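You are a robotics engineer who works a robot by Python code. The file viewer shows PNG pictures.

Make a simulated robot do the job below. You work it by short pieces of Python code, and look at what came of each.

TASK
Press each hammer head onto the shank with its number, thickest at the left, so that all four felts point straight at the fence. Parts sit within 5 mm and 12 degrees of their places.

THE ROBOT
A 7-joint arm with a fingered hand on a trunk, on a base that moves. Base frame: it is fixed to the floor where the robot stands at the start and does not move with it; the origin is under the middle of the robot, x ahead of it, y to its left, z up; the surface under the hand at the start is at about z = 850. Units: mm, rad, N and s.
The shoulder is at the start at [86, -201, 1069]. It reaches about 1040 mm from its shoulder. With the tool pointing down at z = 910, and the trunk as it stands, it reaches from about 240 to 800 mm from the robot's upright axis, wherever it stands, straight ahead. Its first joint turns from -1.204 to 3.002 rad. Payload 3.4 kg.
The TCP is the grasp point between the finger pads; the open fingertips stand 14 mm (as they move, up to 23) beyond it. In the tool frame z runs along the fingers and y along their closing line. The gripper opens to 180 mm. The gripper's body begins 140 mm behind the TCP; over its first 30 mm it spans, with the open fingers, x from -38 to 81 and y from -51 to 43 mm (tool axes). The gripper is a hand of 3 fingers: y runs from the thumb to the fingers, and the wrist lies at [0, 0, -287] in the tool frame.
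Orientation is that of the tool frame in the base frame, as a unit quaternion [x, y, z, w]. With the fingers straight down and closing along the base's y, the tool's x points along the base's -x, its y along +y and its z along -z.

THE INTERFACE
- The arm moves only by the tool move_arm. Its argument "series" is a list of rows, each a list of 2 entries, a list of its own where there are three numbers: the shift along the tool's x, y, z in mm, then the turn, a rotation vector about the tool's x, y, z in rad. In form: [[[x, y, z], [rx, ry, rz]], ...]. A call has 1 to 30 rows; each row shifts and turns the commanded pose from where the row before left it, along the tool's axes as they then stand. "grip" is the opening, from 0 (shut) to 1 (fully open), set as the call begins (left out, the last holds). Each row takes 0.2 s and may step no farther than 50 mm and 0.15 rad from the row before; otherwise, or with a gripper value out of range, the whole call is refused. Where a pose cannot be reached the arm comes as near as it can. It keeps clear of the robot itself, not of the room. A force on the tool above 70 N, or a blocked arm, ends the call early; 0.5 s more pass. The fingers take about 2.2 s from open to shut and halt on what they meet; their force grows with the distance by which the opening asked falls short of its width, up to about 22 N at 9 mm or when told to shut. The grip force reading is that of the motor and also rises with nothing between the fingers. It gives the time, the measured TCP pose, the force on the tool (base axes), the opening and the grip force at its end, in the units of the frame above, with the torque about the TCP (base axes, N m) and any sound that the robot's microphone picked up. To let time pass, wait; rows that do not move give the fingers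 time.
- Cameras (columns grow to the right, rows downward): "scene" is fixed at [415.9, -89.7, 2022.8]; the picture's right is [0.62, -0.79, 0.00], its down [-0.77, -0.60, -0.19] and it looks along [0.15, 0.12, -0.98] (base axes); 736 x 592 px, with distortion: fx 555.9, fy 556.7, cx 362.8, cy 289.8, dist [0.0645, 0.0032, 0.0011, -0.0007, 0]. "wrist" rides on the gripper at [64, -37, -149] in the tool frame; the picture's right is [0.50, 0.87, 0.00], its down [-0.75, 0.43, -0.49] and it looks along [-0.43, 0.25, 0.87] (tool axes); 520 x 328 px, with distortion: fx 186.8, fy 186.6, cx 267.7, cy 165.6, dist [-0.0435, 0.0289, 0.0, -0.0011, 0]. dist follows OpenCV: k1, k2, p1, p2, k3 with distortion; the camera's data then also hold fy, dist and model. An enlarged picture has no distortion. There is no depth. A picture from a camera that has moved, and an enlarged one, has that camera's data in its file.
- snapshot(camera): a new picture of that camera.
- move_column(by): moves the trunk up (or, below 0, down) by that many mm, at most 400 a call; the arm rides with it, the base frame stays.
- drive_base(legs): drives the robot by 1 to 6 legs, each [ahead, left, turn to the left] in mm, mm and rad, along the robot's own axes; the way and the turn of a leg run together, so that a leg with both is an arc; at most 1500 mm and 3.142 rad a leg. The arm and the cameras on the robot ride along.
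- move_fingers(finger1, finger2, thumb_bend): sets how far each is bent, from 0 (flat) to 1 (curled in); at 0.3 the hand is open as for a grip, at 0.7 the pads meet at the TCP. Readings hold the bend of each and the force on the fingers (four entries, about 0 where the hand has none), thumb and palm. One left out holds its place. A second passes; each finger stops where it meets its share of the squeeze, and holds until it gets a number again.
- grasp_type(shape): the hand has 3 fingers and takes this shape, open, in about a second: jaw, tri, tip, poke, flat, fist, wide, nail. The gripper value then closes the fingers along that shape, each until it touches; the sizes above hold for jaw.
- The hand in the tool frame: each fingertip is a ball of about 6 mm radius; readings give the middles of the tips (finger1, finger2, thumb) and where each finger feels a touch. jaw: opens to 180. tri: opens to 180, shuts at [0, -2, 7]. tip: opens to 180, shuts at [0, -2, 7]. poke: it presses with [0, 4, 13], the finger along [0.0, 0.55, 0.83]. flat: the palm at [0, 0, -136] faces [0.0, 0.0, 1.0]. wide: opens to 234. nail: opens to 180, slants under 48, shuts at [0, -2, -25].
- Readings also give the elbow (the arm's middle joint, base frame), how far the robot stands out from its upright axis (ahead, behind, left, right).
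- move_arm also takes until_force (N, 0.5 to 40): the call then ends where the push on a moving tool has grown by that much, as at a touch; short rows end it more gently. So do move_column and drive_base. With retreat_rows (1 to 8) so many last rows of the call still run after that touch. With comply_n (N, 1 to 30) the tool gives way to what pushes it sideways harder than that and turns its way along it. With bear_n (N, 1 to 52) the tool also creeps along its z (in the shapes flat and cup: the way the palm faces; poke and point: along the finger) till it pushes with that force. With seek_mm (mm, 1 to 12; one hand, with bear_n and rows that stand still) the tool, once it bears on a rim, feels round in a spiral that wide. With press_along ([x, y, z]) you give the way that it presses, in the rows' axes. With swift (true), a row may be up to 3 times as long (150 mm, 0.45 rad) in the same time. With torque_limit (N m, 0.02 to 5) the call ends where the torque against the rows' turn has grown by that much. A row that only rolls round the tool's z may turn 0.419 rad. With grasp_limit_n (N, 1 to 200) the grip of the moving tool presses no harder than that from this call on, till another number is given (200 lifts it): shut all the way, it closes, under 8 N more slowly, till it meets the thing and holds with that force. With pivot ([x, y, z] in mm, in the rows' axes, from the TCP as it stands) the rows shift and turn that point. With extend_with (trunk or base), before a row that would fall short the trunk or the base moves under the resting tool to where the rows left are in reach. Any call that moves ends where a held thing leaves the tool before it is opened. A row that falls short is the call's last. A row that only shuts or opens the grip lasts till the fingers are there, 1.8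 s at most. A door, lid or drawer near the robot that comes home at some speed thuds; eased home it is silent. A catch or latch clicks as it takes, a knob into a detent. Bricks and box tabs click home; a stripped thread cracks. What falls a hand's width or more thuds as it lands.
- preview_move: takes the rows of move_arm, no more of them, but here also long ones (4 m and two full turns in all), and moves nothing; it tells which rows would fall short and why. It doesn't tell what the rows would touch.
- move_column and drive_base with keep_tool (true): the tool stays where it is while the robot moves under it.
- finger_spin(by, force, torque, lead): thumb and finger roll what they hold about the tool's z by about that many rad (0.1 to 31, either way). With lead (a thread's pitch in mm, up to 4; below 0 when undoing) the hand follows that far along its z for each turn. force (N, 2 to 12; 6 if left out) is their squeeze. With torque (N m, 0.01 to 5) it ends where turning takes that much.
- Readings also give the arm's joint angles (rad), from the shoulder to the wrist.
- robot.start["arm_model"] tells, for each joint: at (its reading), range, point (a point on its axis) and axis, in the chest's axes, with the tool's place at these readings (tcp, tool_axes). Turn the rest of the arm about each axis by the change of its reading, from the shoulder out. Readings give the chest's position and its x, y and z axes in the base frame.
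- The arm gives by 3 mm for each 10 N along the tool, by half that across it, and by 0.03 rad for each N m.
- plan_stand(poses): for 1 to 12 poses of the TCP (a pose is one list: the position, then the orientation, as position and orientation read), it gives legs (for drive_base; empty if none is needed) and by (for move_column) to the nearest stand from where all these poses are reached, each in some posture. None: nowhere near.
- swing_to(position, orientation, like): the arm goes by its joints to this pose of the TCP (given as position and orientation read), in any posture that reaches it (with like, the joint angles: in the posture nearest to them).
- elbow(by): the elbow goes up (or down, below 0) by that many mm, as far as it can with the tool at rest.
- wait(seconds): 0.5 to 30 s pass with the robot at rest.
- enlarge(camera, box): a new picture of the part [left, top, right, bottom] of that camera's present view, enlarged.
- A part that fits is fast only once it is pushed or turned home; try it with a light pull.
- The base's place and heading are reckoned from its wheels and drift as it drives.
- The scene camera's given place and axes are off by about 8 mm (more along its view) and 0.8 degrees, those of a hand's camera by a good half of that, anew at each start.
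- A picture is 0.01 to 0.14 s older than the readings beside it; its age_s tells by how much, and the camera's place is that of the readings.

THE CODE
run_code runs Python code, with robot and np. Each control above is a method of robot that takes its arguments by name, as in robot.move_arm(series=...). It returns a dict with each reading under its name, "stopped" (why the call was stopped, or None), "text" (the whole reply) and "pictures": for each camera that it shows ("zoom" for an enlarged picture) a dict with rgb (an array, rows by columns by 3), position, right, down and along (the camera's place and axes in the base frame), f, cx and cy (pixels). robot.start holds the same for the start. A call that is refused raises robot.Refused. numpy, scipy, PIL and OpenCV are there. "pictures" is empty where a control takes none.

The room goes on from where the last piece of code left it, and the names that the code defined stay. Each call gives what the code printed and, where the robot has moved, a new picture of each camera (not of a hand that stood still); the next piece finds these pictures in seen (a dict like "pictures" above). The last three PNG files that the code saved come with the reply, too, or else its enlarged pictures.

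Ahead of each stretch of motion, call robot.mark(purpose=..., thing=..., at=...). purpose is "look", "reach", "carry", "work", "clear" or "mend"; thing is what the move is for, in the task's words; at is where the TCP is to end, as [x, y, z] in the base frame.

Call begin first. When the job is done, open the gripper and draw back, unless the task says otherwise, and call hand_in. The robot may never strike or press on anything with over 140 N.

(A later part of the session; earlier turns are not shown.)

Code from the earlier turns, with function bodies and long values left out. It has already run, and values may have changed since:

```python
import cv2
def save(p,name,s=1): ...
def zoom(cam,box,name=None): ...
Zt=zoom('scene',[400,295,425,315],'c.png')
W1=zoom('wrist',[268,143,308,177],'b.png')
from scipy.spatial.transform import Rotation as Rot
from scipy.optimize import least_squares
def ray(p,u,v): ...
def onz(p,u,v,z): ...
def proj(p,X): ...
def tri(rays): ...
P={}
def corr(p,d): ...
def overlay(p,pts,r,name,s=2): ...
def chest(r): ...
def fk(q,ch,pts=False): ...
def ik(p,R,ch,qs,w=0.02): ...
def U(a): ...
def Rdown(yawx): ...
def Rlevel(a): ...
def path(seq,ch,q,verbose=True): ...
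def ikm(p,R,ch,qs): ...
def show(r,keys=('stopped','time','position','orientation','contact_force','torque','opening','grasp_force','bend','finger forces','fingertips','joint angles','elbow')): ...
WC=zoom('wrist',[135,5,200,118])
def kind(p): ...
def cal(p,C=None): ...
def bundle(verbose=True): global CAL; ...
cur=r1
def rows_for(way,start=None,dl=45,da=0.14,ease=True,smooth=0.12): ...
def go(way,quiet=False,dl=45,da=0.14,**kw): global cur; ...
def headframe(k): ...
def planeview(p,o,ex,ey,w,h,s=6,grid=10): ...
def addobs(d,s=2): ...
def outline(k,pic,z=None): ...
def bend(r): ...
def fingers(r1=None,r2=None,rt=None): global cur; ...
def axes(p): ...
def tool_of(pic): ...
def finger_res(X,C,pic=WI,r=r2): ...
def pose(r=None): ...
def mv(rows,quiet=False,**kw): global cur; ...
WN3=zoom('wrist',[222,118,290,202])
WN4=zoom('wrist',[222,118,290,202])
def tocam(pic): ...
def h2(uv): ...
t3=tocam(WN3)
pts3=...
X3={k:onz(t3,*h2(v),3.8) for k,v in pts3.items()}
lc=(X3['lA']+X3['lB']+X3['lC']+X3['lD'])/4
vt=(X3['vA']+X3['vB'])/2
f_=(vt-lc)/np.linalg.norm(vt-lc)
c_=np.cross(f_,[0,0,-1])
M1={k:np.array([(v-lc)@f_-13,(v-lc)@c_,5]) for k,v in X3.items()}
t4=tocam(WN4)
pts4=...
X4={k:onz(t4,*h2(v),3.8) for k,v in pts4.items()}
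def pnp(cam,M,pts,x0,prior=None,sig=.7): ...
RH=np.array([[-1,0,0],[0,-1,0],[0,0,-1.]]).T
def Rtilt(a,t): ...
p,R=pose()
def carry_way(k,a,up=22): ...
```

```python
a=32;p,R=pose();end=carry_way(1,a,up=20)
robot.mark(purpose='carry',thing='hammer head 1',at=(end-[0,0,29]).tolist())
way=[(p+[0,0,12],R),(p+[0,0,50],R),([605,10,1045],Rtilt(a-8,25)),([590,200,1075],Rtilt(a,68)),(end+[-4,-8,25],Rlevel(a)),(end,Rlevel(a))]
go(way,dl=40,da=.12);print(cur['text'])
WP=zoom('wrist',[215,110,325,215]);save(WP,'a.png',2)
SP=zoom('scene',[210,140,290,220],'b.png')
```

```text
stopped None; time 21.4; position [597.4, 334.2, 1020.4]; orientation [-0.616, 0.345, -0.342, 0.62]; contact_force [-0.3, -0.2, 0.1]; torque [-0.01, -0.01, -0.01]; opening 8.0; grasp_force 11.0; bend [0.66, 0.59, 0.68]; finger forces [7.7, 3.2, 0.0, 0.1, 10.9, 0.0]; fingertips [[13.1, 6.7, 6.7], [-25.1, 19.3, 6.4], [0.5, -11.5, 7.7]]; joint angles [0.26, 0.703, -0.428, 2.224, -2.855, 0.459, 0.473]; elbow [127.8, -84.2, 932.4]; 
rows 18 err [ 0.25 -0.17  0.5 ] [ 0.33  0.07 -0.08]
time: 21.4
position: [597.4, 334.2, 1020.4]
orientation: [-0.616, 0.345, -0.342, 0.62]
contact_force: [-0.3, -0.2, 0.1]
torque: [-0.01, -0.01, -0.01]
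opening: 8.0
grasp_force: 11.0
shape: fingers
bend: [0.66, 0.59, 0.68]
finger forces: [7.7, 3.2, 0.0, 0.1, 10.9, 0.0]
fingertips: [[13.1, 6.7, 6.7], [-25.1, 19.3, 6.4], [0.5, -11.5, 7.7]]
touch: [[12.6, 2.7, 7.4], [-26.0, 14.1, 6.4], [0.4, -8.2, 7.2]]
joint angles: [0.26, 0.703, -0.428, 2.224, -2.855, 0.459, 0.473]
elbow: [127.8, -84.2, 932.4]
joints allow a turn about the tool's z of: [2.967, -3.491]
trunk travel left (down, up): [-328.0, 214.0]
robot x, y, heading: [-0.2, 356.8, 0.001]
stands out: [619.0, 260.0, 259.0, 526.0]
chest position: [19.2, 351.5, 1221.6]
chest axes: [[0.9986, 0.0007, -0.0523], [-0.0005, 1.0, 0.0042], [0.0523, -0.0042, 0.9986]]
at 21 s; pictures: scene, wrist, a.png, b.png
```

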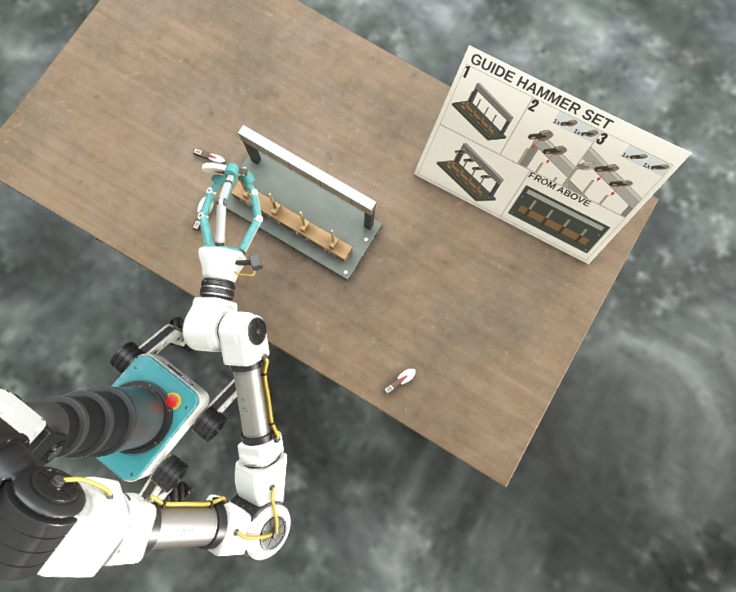

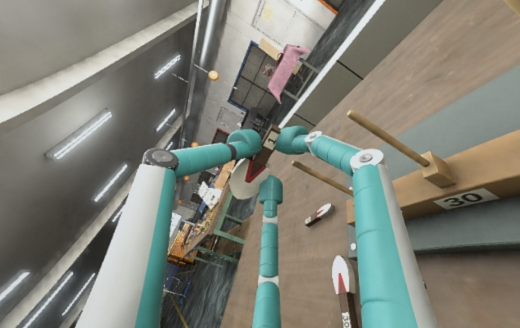

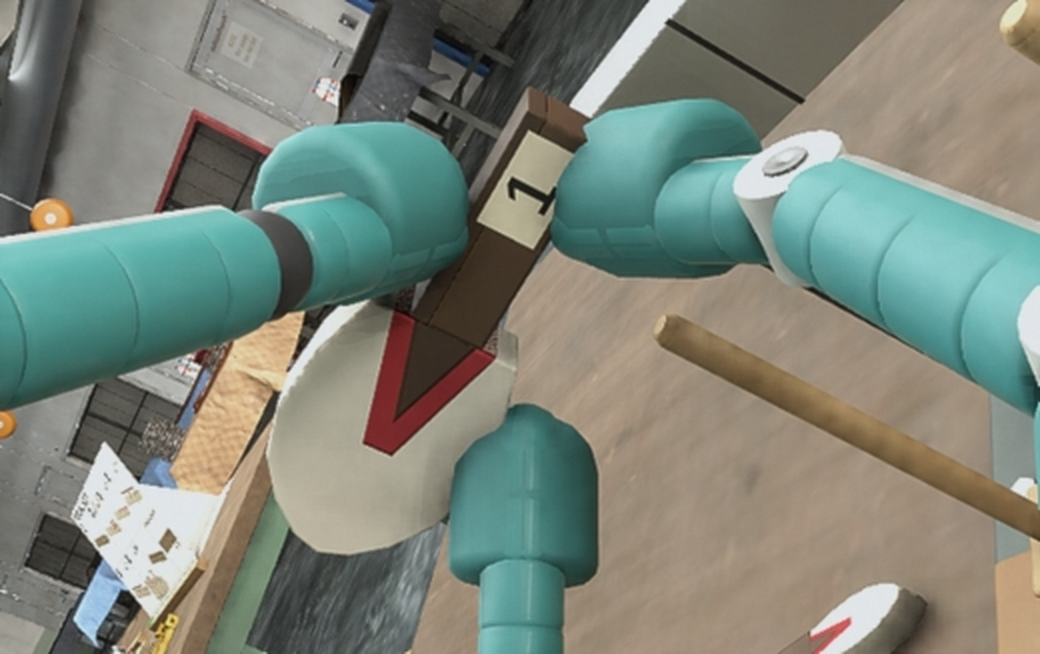

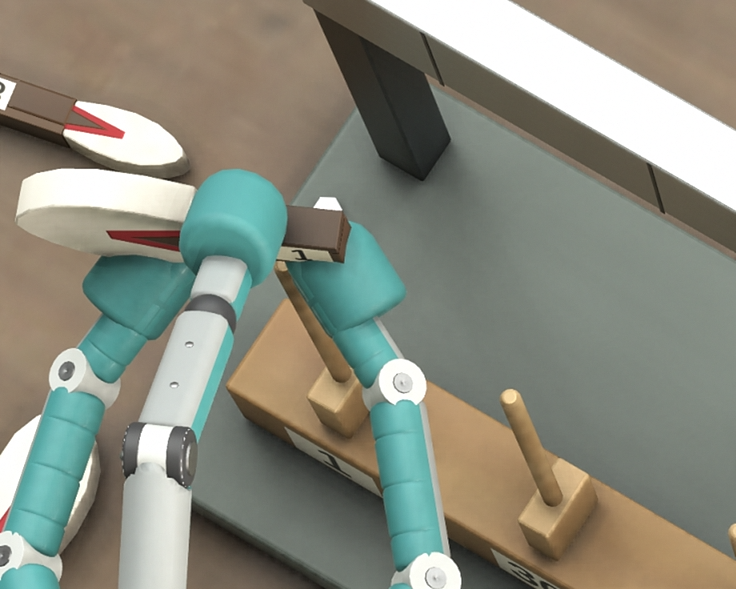

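```python
rp1=cur
WQ=zoom('wrist',[228,118,304,202]);save(WQ,'a.png',2)
WR=zoom('wrist',[335,95,475,200]);save(WR,'b.png',2)
SQ=zoom('scene',[198,155,258,200]);save(SQ,'c.png',1.5)
```

```text
at 21 s; pictures: a.png, b.png, c.png
```

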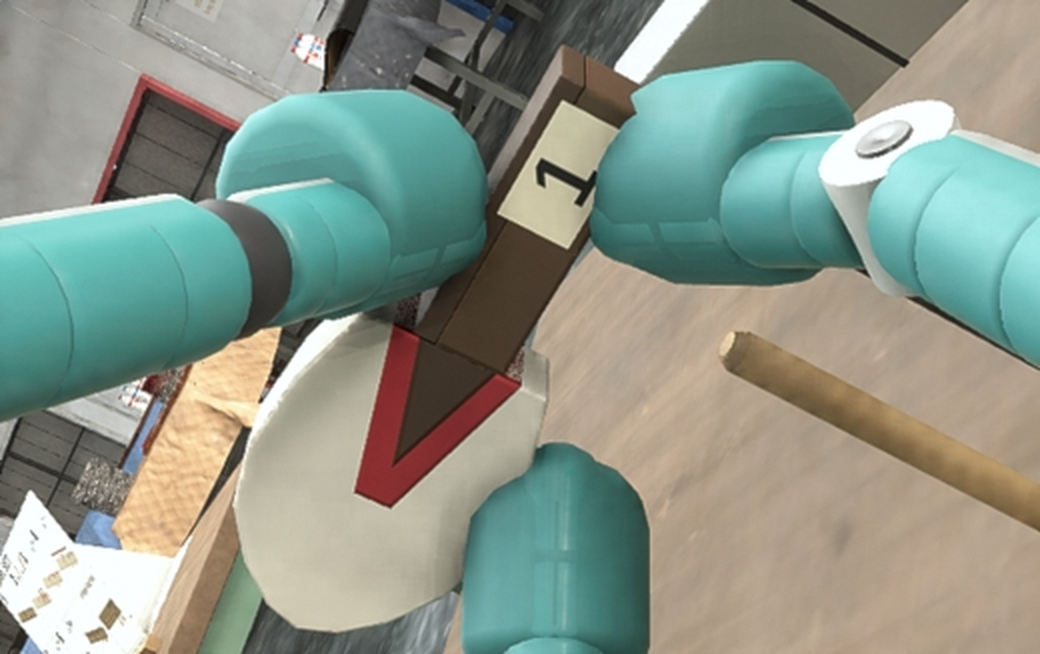

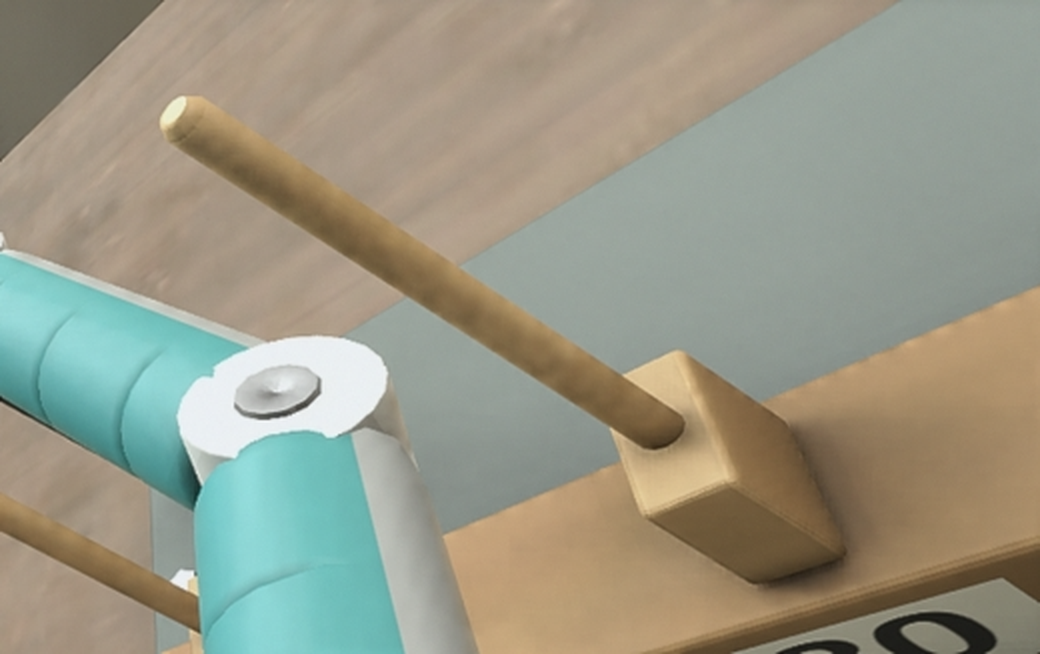

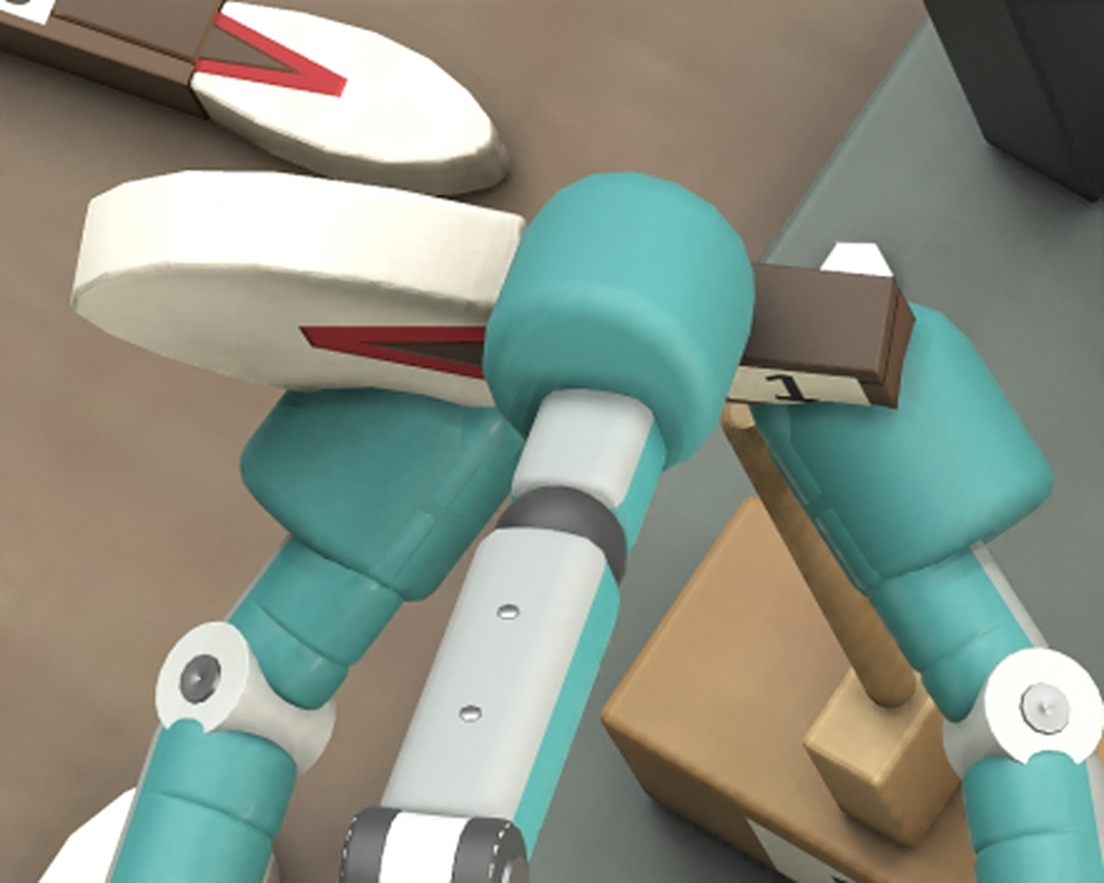

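```python
addobs({'s1':[(WQ,728,344)],'s30':[(WR,173,111)],'b30':[(WR,662,428)]});addobs({'s1':[(SQ,738,417)]},s=1.5)
bundle(False)
print({k:P[k] for k in('s1','s30','s59','s88','l1')})
for pic,uv,s_,k in [(WQ,(728,344),2,'s1'),(WR,(173,111),2,'s30'),(WR,(662,428),2,'b30'),(SQ,(738,417),1.5,'s1')]:
    print(k,(proj(cal(pic),P[k])+.5)*s_-.5-uv)
def anchored(pic,X,uv,s):
    """calibrated camera, shifted so that X falls on uv"""
    c=cal(pic);o,d=ray(c,(uv[0]+.5)/s-.5,(uv[1]+.5)/s-.5);e=(X-o)-d*((X-o)@d);c['position']=o+e;print('anchor shift',e);return c
def pnp2(views,M,x0,prior=None):
    def f(x):
        R=Rot.from_rotvec(x[3:]).as_matrix()@x0[1]
        r=np.concatenate([((proj(cam,x[:3]+R@M[k])+.5)*s-.5-v)/sig for cam,pts,s,sig in views for k,v in pts.items()])
        return np.r_[r,prior(x[:3],R)] if prior else r
    s=least_squares(f,np.r_[x0[0],0,0,0]);R=Rot.from_rotvec(s.x[3:]).as_matrix()@x0[1];cov=np.linalg.inv(s.jac.T@s.jac)
    print('pos',s.x[:3],'+-',np.sqrt(np.diag(cov))[:3],'rot +-',np.degrees(np.sqrt(np.diag(cov))[3:]),'rms',np.sqrt(np.mean(s.fun**2)).round(2),'res',np.round(s.fun,1))
    return s.x[:3],R
MC=dict(lA=(-20.6,4.5,5),lB=(-20.6,-4.5,5),lC=(-5.4,-4.5,5),lD=(-5.4,4.5,5),eA=(-23.1,5.9,5),eB=(-23.1,-5.9,5),eA2=(-23.1,5.9,-5),eB2=(-23.1,-5.9,-5))
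M1.update({k:np.array(v,float) for k,v in MC.items()});M1['tip']=np.array([60.8,0,5.])
wp=dict(lA=(563,100),lC=(569,249),lD=(498,212),vA=(355,491),vB=(390,507),tri=(394,467),rA=(393,324),rB=(522,383),eA=(563,78),eA2=(563,45))
sp=dict(eA=(879,377),eA2=(894,278),eB=(896,407),eB2=(914,317),vA=(299,327),vB=(309,346),tri=(356,342),tip=(72,300),lA=(858,378),lB=(870,405))
p,R=pose()
cw=anchored(WQ,P['s1'],(728,344),2);cs=anchored(SQ,P['s1'],(738,417),1.5)
def report(hp,hR,k):
    p,R=pose();S=P[f's{k}']
    print('hole in tool',R.T@(hp-p),'head axes in tool',np.degrees(Rot.from_matrix(R.T@hR@RH.T).as_rotvec()))
    print('bore axis (base)',hR[:,1],'mouth - shank tip (tool axes)',R.T@(hp-6*hR[:,1]-S))
for v in ([(cw,wp,2,1.5)],[(cw,wp,2,1.5),(cs,sp,1.5,2.)]):
    hp,hR=pnp2(v,M1,(p+R@[0,0,8],R@RH));report(hp,hR,1)
```

```text
cost 43.73647128381827 n 239
{'s': [0.07, -2.82, 16.23, -0.56, 0.9, 0.21], 'w': [2.91, -0.73, 6.33, -0.32, -0.4, -0.14], 'o': [-0.32, 2.4, -0.06]}
{'s1': array([606.5 , 337.82, 991.51]), 's30': array([614.81, 269.05, 991.49]), 's59': array([622.84, 199.9 , 991.52]), 's88': array([631.22, 130.82, 991.5 ]), 'l1': array([635.14, -79.01, 860.24])}
s1 [-3.47  3.62]
s30 [ 2.34 -2.61]
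b30 [-1.46  0.91]
s1 [ 6.76 -1.6 ]
anchor shift [-0.44  0.39  0.15]
anchor shift [ 0.6  -0.41 -0.06]
pos [ 606.34  340.96 1019.98] +- [0.53 0.78 0.19] rot +- [0.55 0.78 0.66] rms 1.17 res [ 0.3  0.3 -1.  -0.2 -0.3  1.2  0.   0.4 -0.6  0.3  0.3 -3.2  1.6  1.8 -0.5  1.5  0.3 -2.2 -0.2  0.1]
hole in tool [-1.87 -0.4  11.67] head axes in tool [ 0.26  0.68 -1.38]
bore axis (base) [-0.02  0.01  1.  ] mouth - shank tip (tool axes) [ -2.77 -22.45   1.6 ]
pos [ 604.45  337.67 1020.81] +- [0.05 0.07 0.08] rot +- [0.36 0.5  0.12] rms 2.56 res [ 2.5 -3.   1.4 -2.3  1.  -0.1  0.1  2.5  0.1  1.7  0.8 -1.8  1.5  2.8  1.6  0.6  2.4 -5.8 -0.7 -5.6 -3.1 -0.6 -3.5  1.   1.4  3.8 -0.6  1.4 -4.7 -2.2 -3.7
 -3.7  1.6 -2.2 -4.1  2.6 -3.4 -0.1  0.6  1.2]
hole in tool [-0.08 -1.24  8.33] head axes in tool [ 3.11  1.04 -1.63]
bore axis (base) [-0.06 -0.01  1.  ] mouth - shank tip (tool axes) [ -0.95 -23.31  -1.44]
at 21 s; pictures: none, as the robot has not moved
```

```python
def pnp3(views,M,x0,prior=None,ssig=.01):
    def f(x):
        R=Rot.from_rotvec(x[3:6]).as_matrix()@x0[1];sc=np.array([1+x[6],1+x[6],1+x[7]])
        r=np.concatenate([((proj(cam,x[:3]+R@(M[k]*sc))+.5)*s-.5-v)/sig for cam,pts,s,sig in views for k,v in pts.items()])
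        r=np.r_[r,x[6]/ssig,x[7]/(ssig*5)]
        return np.r_[r,prior(x[:3],R)] if prior else r
    s=least_squares(f,np.r_[x0[0],0,0,0,0,0],loss='soft_l1');R=Rot.from_rotvec(s.x[3:6]).as_matrix()@x0[1];cov=np.linalg.inv(s.jac.T@s.jac)
    print('pos',s.x[:3],'+-',np.sqrt(np.diag(cov))[:3],'rot +-',np.degrees(np.sqrt(np.diag(cov))[3:6]),'scale',np.round(s.x[6:]*100,1),'rms',np.sqrt(np.mean(s.fun**2)).round(2))
    print(dict(zip([k for v in views for k in v[1]],np.round(s.fun[:2*sum(len(v[1]) for v in views)].reshape(-1,2),1).tolist())))
    return s.x[:3],R,np.array([1+s.x[6],1+s.x[6],1+s.x[7]])
def drawhead(cam,hp,hR,M,name,s=2,sc=1,S=None):
    im=cv2.resize(cam['rgb'].astype(np.uint8),None,fx=s,fy=s,interpolation=cv2.INTER_CUBIC)
    def uv(X): return tuple(np.round(((proj(cam,X)+.5)*s-.5)*8).astype(int).tolist())
    def L(a,b,col): cv2.line(im,uv(a),uv(b),col,1,cv2.LINE_AA,3)
    T=lambda m: hp+hR@(np.array(m)*sc)
    for n in(5,-5):
        q=[(-23.1,5.9,n),(-23.1,-5.9,n),(13,-5.9,n),(13,5.9,n)]
        for i in range(4): L(T(q[i]),T(q[(i+1)%4]),(0,255,0));L(T(q[i]),T((q[i][0],q[i][1],-n)),(0,255,0))
    for k,m in M.items(): cv2.circle(im,uv(T(m)),16,(0,0,255),-1,cv2.LINE_AA,3)
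    L(T((0,3,0)),T((0,-35,0)),(255,0,255))
    if S is not None: L(S,S-[0,0,78],(255,255,0))
    save(im,name)
hp,hR,sc=pnp3([(cw,wp,2,1.5),(cs,sp,1.5,2.)],M1,(p+R@[0,0,8],R@RH));report(hp,hR,1)
drawhead(cw,hp,hR,M1,'a.png',2,sc,P['s1']);drawhead(cs,hp,hR,M1,'b.png',1.5,sc,P['s1'])
```

```text
pos [ 604.39  337.56 1020.92] +- [0.1  0.12 0.11] rot +- [0.61 0.79 0.26] scale [-1.6  2.7] rms 2.24
{'lA': [-4.4, -0.1], 'lC': [0.3, -2.1], 'lD': [0.6, -0.2], 'vA': [-2.0, -0.3], 'vB': [-1.2, -1.6], 'tri': [3.8, -0.4], 'rA': [1.7, 1.5], 'rB': [0.4, -0.1], 'eA': [-4.2, -0.7], 'eA2': [-4.6, -0.2], 'eB': [-0.4, 4.2], 'eB2': [-2.3, 0.7], 'tip': [-0.1, 5.3], 'lB': [-0.9, 1.6]}
hole in tool [-0.02 -1.36  8.22] head axes in tool [ 2.28  0.66 -1.32]
bore axis (base) [-0.04 -0.01  1.  ] mouth - shank tip (tool axes) [ -0.92 -23.42  -1.64]
at 21 s; pictures: a.png, b.png
```

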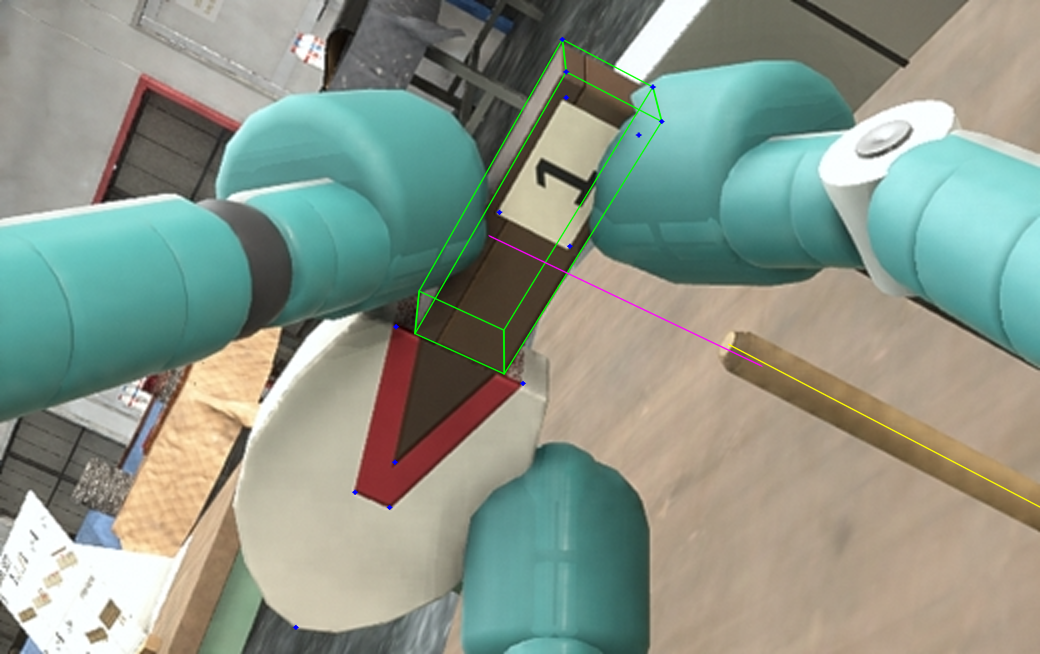

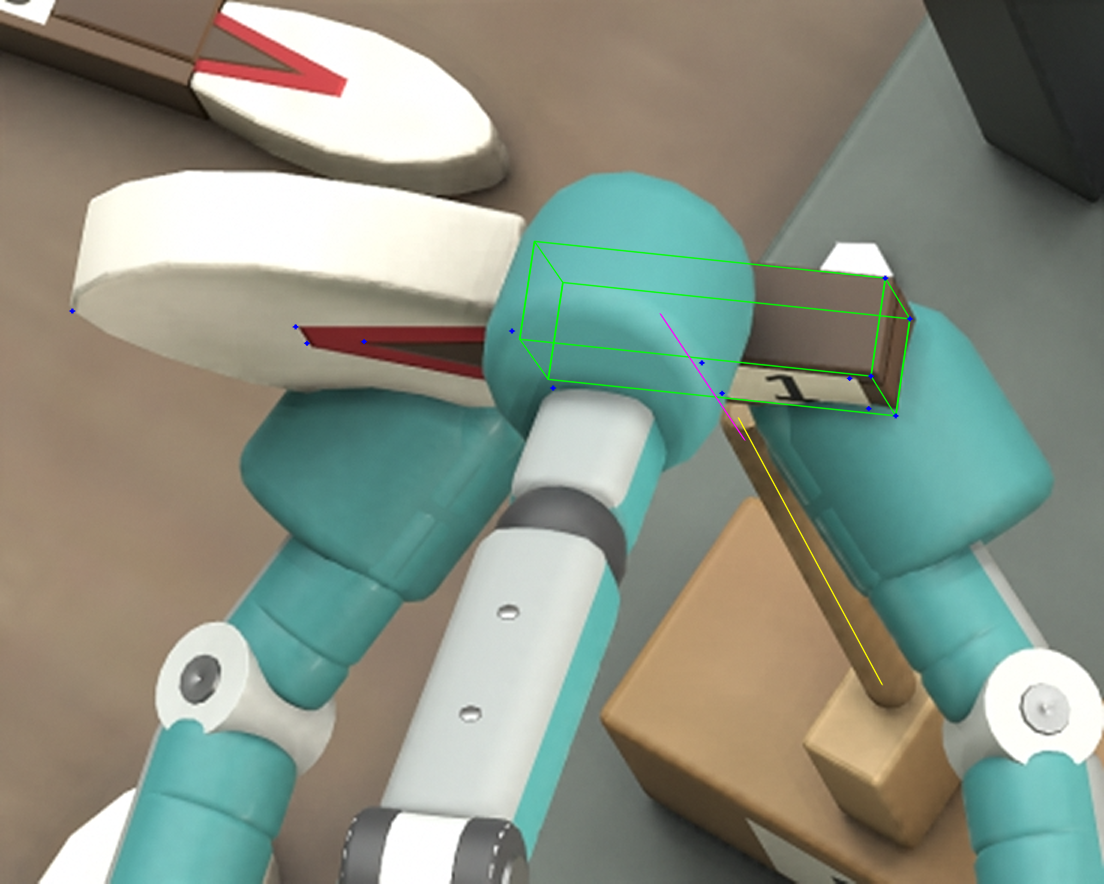

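```python
def pnp4(vw,vs,M,x0,S,prior=None,verbose=True):
    """vw, vs: (cam,pts,scale,sigma). the wrist camera may slide along its ray to S"""
    d=(S-vw[0]['position']);d/=np.linalg.norm(d)
    def f(x):
        R=Rot.from_rotvec(x[3:6]).as_matrix()@x0[1];sc=np.array([1+x[6],1+x[6],1+x[7]])
        c=dict(vw[0]);c['position']=c['position']+d*x[8]
        r=np.concatenate([((proj(cam,x[:3]+R@(M[k]*sc))+.5)*s-.5-v)/sig for cam,pts,s,sig in [(c,)+vw[1:],vs] for k,v in pts.items()])
        r=np.r_[r,x[6]/.008,x[7]/.04,x[8]/3]
        return np.r_[r,prior(x[:3],R)] if prior else r
    s=least_squares(f,np.r_[x0[0],0,0,0,0,0,0],loss='soft_l1');R=Rot.from_rotvec(s.x[3:6]).as_matrix()@x0[1];cov=np.linalg.inv(s.jac.T@s.jac)
    print('pos',s.x[:3],'+-',np.sqrt(np.diag(cov))[:3],'rot +-',np.degrees(np.sqrt(np.diag(cov))[3:6]),'scale',np.round(s.x[6:8]*100,1),'slide',s.x[8].round(1),'rms',np.sqrt(np.mean(s.fun**2)).round(2))
    ks=list(vw[1])+list(vs[1])
    if verbose: print(list(zip(ks,np.round(s.fun[:2*len(ks)].reshape(-1,2),1).tolist())))
    c=dict(vw[0]);c['position']=c['position']+d*s.x[8]
    return s.x[:3],R,np.array([1+s.x[6],1+s.x[6],1+s.x[7]]),c
sp2={k:v for k,v in sp.items() if k not in('eB','lB')}
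hp,hR,sc,cw2=pnp4((cw,wp,2,1.5),(cs,sp2,1.5,2.),M1,(p+R@[0,0,8],R@RH),P['s1']);report(hp,hR,1)
drawhead(cw2,hp,hR,M1,'a.png',2,sc,P['s1']);drawhead(cs,hp,hR,M1,'b.png',1.5,sc,P['s1'])
# where is the bore along the tail? from the earlier side views
for k,pic,uv in [(1,W1,(213,123)),(59,WC,(476/2,110/2))]:
    l,f,c,yaw=headframe(k);o,d=ray(cal(pic),*uv);t=((l-5.9*c-o)@c)/(d@c);X=o+t*d;print(k,(X-l)@f,(X-l)[2])
l,f,c,yaw=headframe(1);im1=planeview(cal(W1),l-5.9*c,f,np.array([0,0,-1.]),(-12,28),(-3,13),s=20,grid=5)
im3=planeview(cal(Zt),l-5.9*c,f,np.array([0,0,-1.]),(-12,28),(-3,13),s=20,grid=5)
l,f,c,yaw=headframe(59);im2=planeview(cal(WC),l-5.9*c,f,np.array([0,0,-1.]),(-12,28),(-3,13),s=20,grid=5)
save(np.clip(np.vstack([im1,im3,im2])*2.2,0,255).astype(np.uint8),'c.png')
```

```text
pos [ 604.26  337.43 1021.04] +- [0.13 0.15 0.18] rot +- [0.62 0.84 0.27] scale [-1.5  6. ] slide -1.1 rms 2.11
[('lA', [0.9, -1.2]), ('lC', [-0.4, -1.3]), ('lD', [0.1, 0.1]), ('vA', [0.2, -0.2]), ('vB', [-0.3, -0.4]), ('tri', [0.5, -3.9]), ('rA', [1.7, 1.1]), ('rB', [0.1, 0.7]), ('eA', [0.8, -3.7]), ('eA2', [0.2, -3.3]), ('eA', [-4.7, 0.0]), ('eA2', [-4.1, -0.4]), ('eB2', [-2.0, 2.2]), ('vA', [-2.4, -0.4]), ('vB', [-1.7, -1.0]), ('tri', [3.3, -0.0]), ('tip', [-0.5, 5.0]), ('lA', [-4.8, 0.8])]
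hole in tool [ 0.03 -1.48  8.04] head axes in tool [ 0.49  1.   -1.44]
bore axis (base) [-0.02  0.01  1.  ] mouth - shank tip (tool axes) [ -0.87 -23.54  -2.  ]
1 12.34033179399214 -6.005722618051664
59 11.921901374173258 -5.86465666745039
at 21 s; pictures: a.png, b.png, c.png
```

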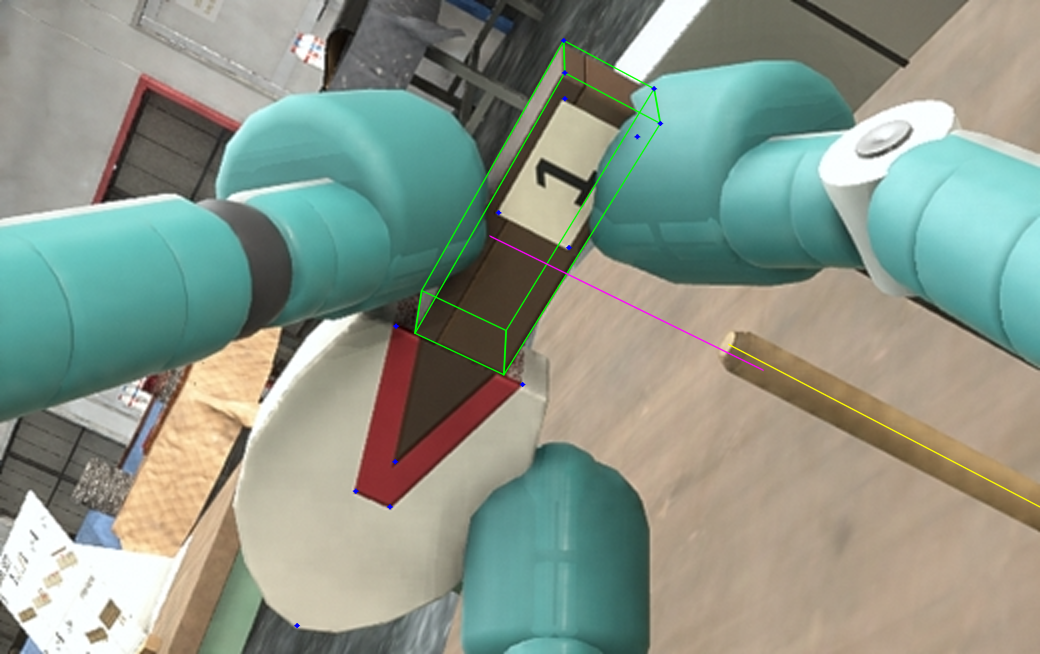

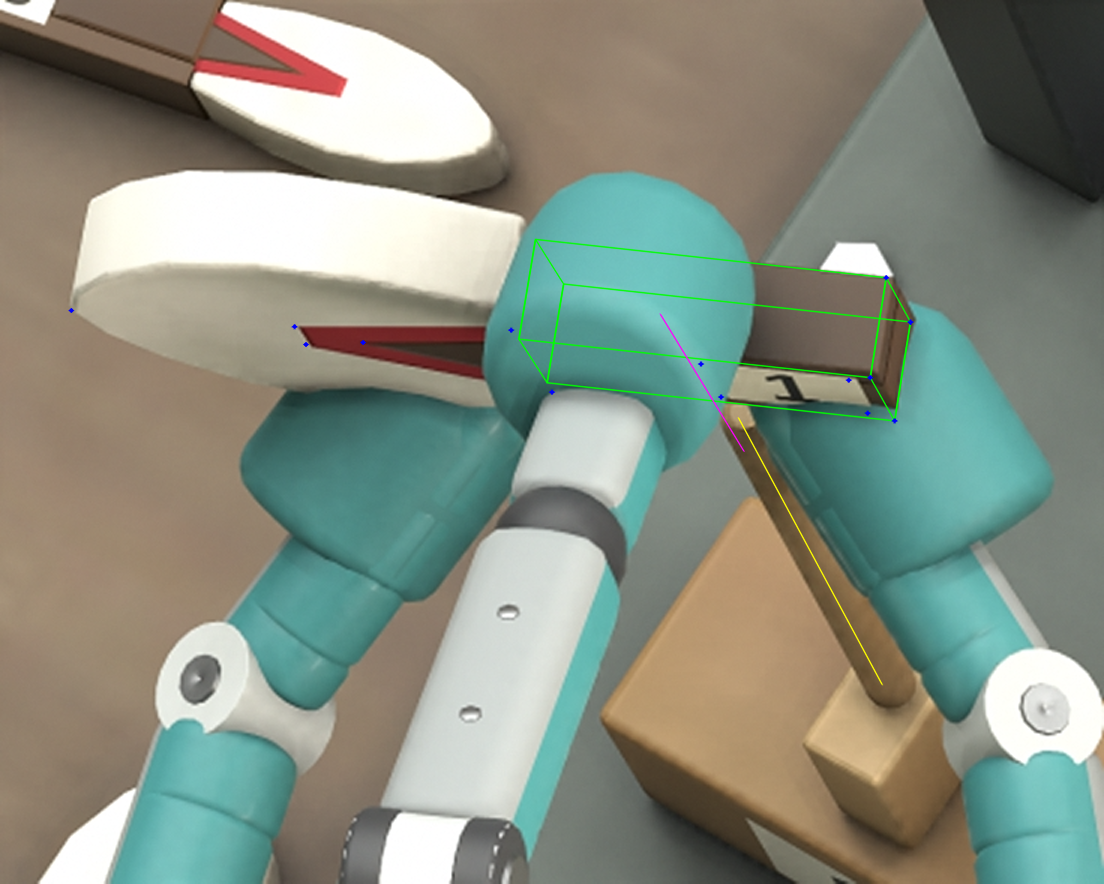

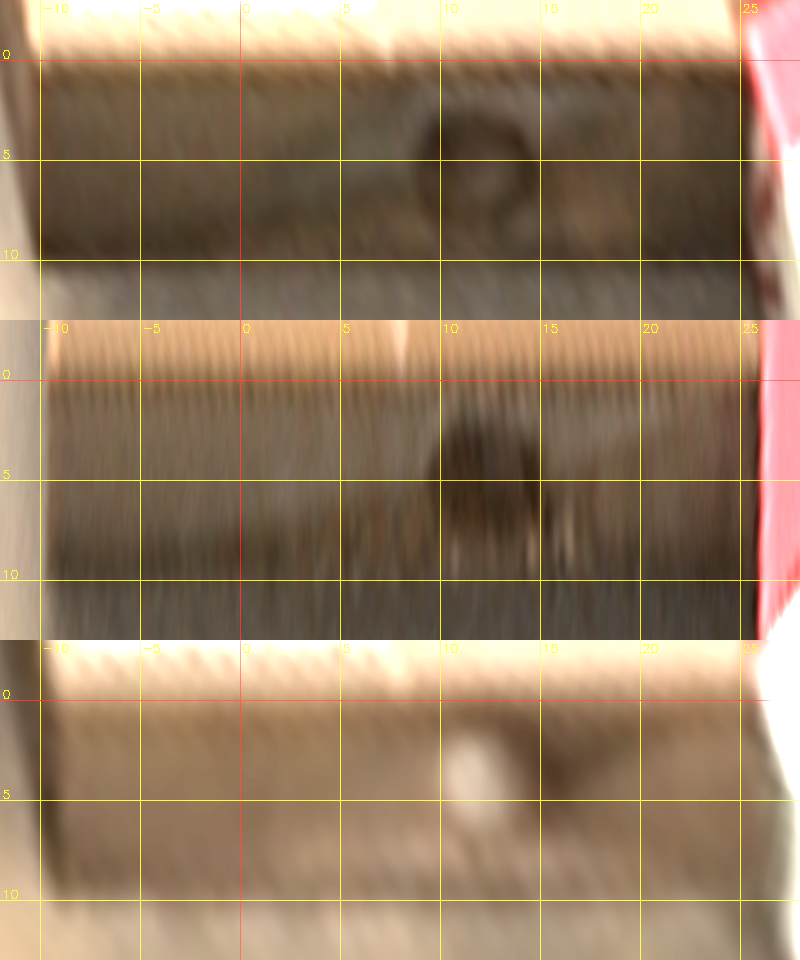

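```python
for k in M1: M1[k]=M1[k]+[0.85,0,0]
def align(hp,hR,k,gap,axis=None):
    """tool pose that puts the bore upright with its mouth gap mm above the shank's tip"""
    p,R=pose();b=hR[:,1] if axis is None else np.array(axis)/np.linalg.norm(axis)
    rv=np.cross(b,[0,0,1]);dR=Rot.from_rotvec(rv).as_matrix();mouth=hp-5.9*hR[:,1]
    return P[f's{k}']+[0,0,gap]+dR@(p-mouth),dR@R
hp1=hp-0.85*hR[:,0]+[.1,.1,0]
w=align(hp1,hR,1,4,axis=[-.03,0,1]);print(w[0]-pose()[0])
go([w],dl=7)
WQ2=zoom('wrist',[228,118,304,202]);save(WQ2,'a.png',2)
SQ2=zoom('scene',[203,160,263,205]);save(SQ2,'c.png',1.5)
```

```text
[  1.73   1.09 -19.43]
stopped None; time 23.2; position [600.5, 333.0, 1000.8]; orientation [0.62, -0.354, 0.333, -0.615]; contact_force [-1.0, -0.5, -0.1]; torque [-0.01, 0.0, 0.0]; opening 8.0; grasp_force 11.2; bend [0.66, 0.59, 0.68]; finger forces [7.7, 3.3, 0.0, 0.0, 11.1, 0.0]; fingertips [[13.1, 6.7, 6.7], [-25.1, 19.3, 6.4], [0.5, -11.5, 7.7]]; joint angles [0.216, 0.668, -0.401, 2.185, -2.784, 0.435, 0.374]; elbow [116.6, -72.4, 920.0]; 
rows 3 err [ 0.15 -1.53 -0.82] [ 0.13 -0.2  -0.08]
at 23 s; pictures: scene, wrist, a.png, c.png
```

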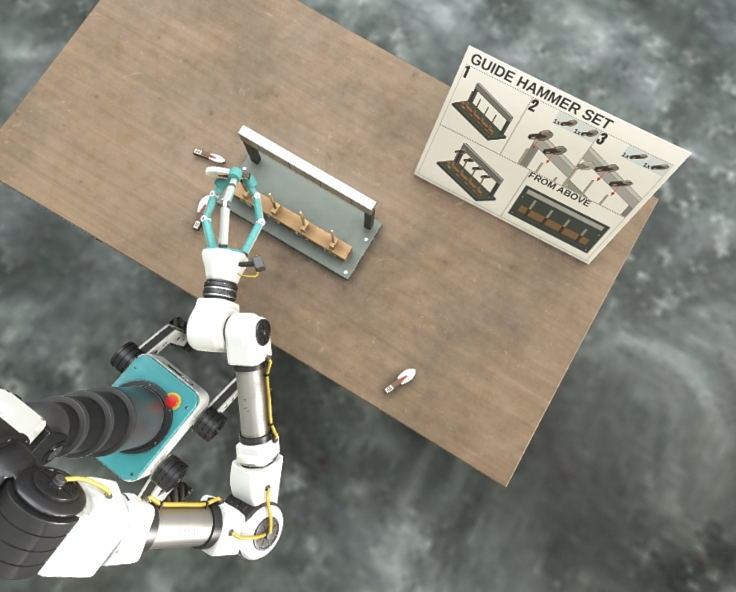

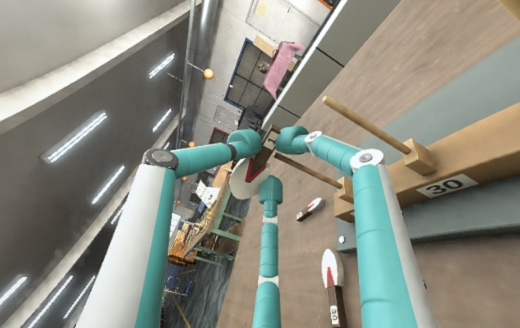

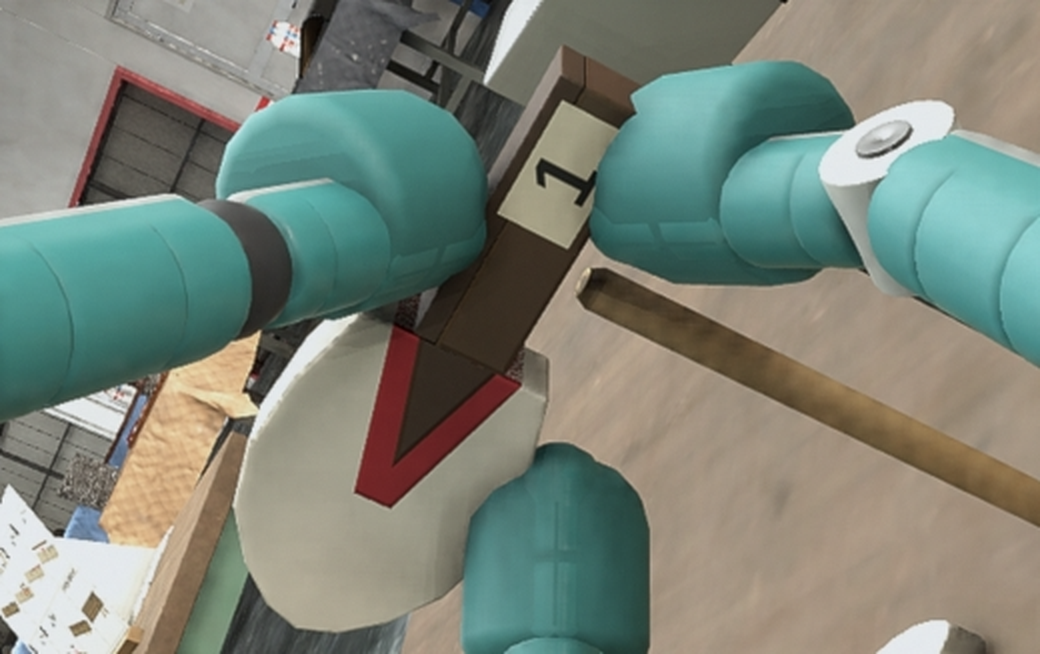

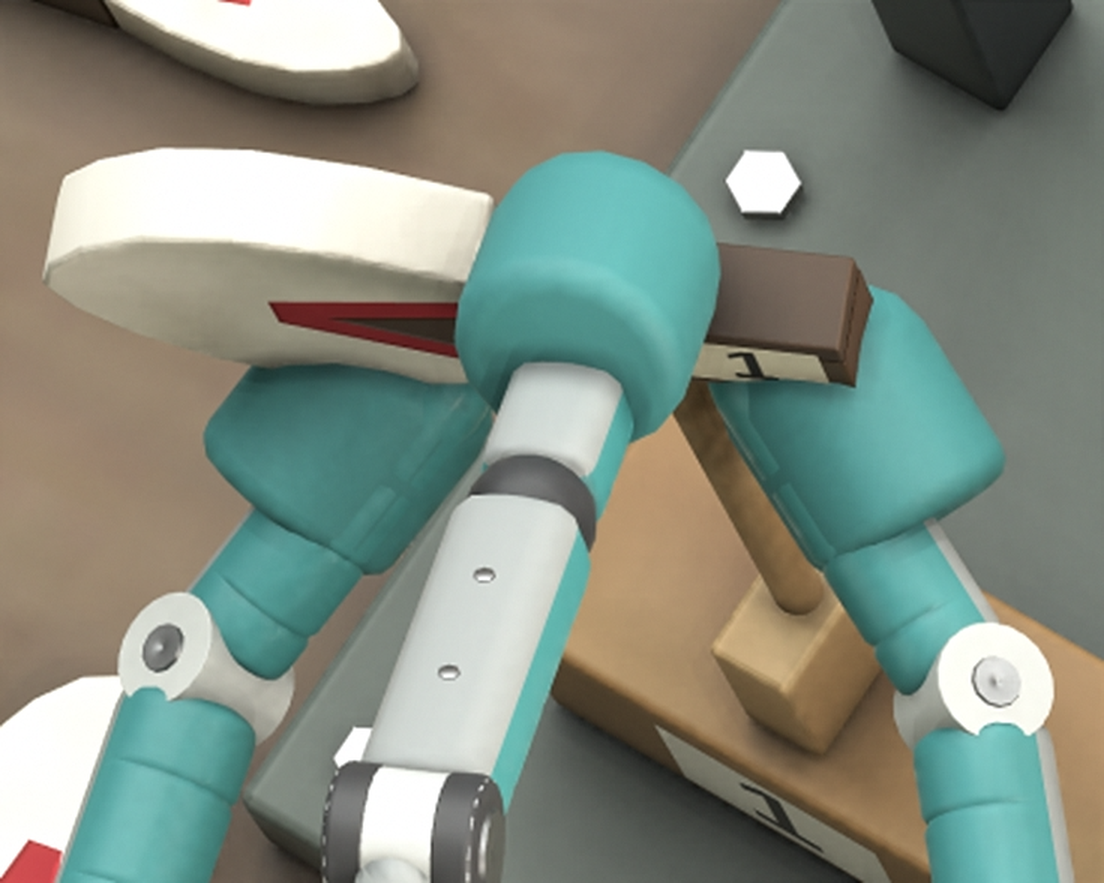

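```python
dS1=cs['position']-cal(SQ)['position']
cw=anchored(WQ2,P['s1'],(584,283),2);cs2=cal(SQ2);cs2['position']=cs2['position']+dS1
sp3=dict(eA=(838,356),eA2=(853,258),eB2=(873,297),vA=(268,303),vB=(277,322),tri=(325,318),tip=(44,276),lA=(818,357))
p,R=pose()
hp,hR,sc,cw2=pnp4((cw,wp,2,1.5),(cs2,sp3,1.5,2.),M1,(p+R@[0,0,8],R@RH),P['s1']);report(hp,hR,1)
drawhead(cw2,hp,hR,M1,'a.png',2,sc,P['s1']);drawhead(cs2,hp,hR,M1,'b.png',1.5,sc,P['s1'])
```

```text
anchor shift [-0.43  0.63  0.99]
pos [ 605.99  335.6  1001.7 ] +- [0.12 0.13 0.11] rot +- [0.61 0.83 0.26] scale [-1.1  7.2] slide -3.3 rms 1.68
[('lA', [0.8, -0.7]), ('lC', [-0.5, -1.1]), ('lD', [0.1, 0.4]), ('vA', [0.2, -0.4]), ('vB', [-0.3, -0.6]), ('tri', [0.5, -4.0]), ('rA', [1.8, 1.1]), ('rB', [-0.0, 0.6]), ('eA', [0.8, -3.2]), ('eA2', [0.0, -2.9]), ('eA', [-2.1, -0.1]), ('eA2', [-1.5, -0.3]), ('eB2', [-0.9, 2.5]), ('vA', [-2.0, -0.4]), ('vB', [-1.5, -0.9]), ('tri', [3.0, 0.2]), ('tip', [-0.8, 4.5]), ('lA', [-2.8, 0.6])]
hole in tool [ 1.07 -2.56  7.13] head axes in tool [ 0.57  0.95 -1.41]
bore axis (base) [0.01 0.01 1.  ] mouth - shank tip (tool axes) [ 1.54 -4.19 -1.75]
at 23 s; pictures: a.png, b.png
```

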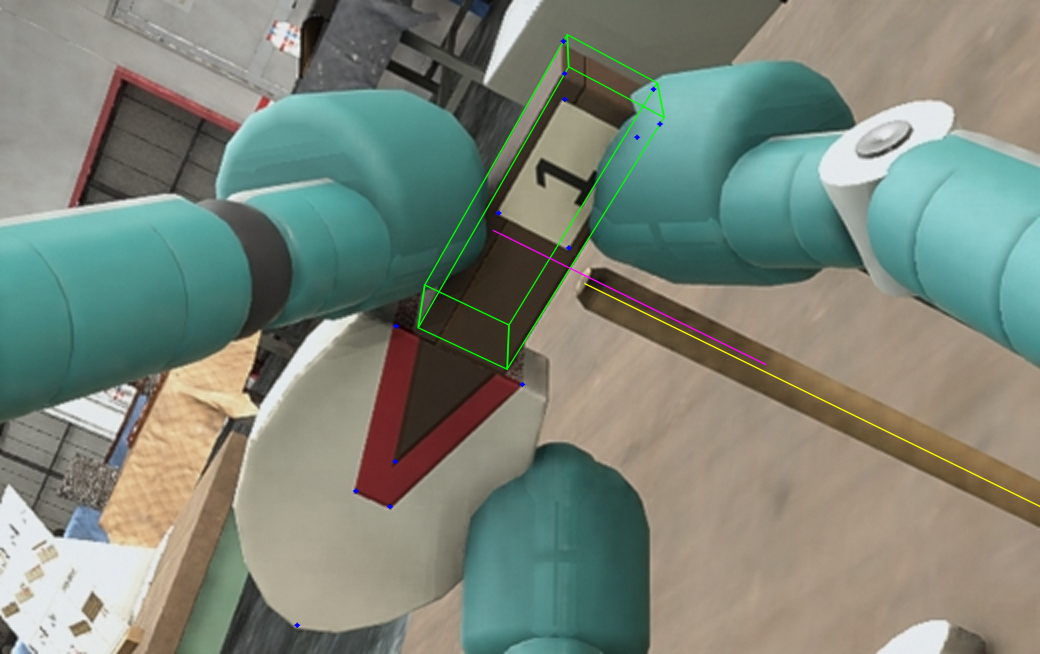

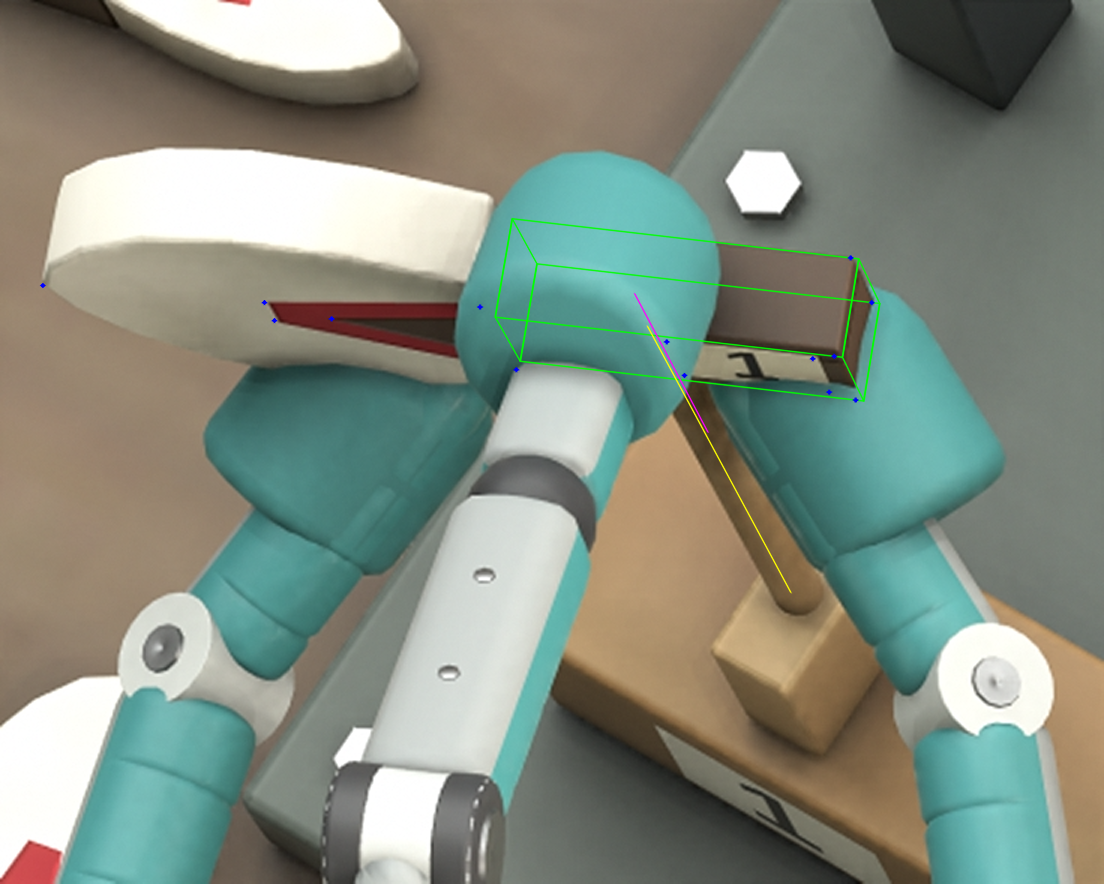

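```python
mv([(-1.0,1.2,1.2),(-.55,1.0,.55),(0,0,0)])
WQ3=zoom('wrist',[228,118,304,202]);save(WQ3,'a.png',2)
SQ3=zoom('scene',[203,160,263,205]);save(SQ3,'c.png',1.5)
def track(A,B,uv,s,half=22,search=40):
    a=cv2.resize(A['rgb'].astype(np.float32),None,fx=s,fy=s,interpolation=cv2.INTER_CUBIC);b=cv2.resize(B['rgb'].astype(np.float32),None,fx=s,fy=s,interpolation=cv2.INTER_CUBIC)
    u,v=map(int,uv);t=a[v-half:v+half+1,u-half:u+half+1];u0=max(0,u-half-search);v0=max(0,v-half-search);w=b[v0:v+half+search+1,u0:u+half+search+1]
    m=cv2.matchTemplate(w,t,cv2.TM_CCOEFF_NORMED);_,sc,_,(x,y)=cv2.minMaxLoc(m);return (u0+x+half,v0+y+half),round(sc,2)
sp4={k:track(SQ2,SQ3,v,1.5) for k,v in sp3.items()};print(sp4);print(track(WQ2,WQ3,(584,283),2,12,25))
```

```text
stopped None; time 24.1; position [599.5, 334.9, 998.8]; orientation [0.621, -0.353, 0.333, -0.615]; contact_force [-0.5, 0.4, -0.2]; torque [-0.01, -0.01, -0.02]; opening 8.0; grasp_force 10.7; bend [0.66, 0.59, 0.68]; finger forces [7.6, 3.3, 0.0, 0.0, 11.1, 0.1]; fingertips [[13.1, 6.7, 6.7], [-25.1, 19.3, 6.4], [0.5, -11.5, 7.7]]; joint angles [0.199, 0.639, -0.382, 2.171, -2.74, 0.431, 0.302]; elbow [113.3, -63.3, 915.3]; 
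pic pose [599.99 335.2  997.73]
{'eA': ((831, 344), 0.99), 'eA2': ((846, 246), 0.99), 'eB2': ((866, 285), 1.0), 'vA': ((262, 291), 1.0), 'vB': ((271, 310), 1.0), 'tri': ((319, 306), 1.0), 'tip': ((38, 264), 0.99), 'lA': ((811, 345), 1.0)}
((581, 275), 0.87)
at 24 s; pictures: scene, wrist, a.png, c.png
```

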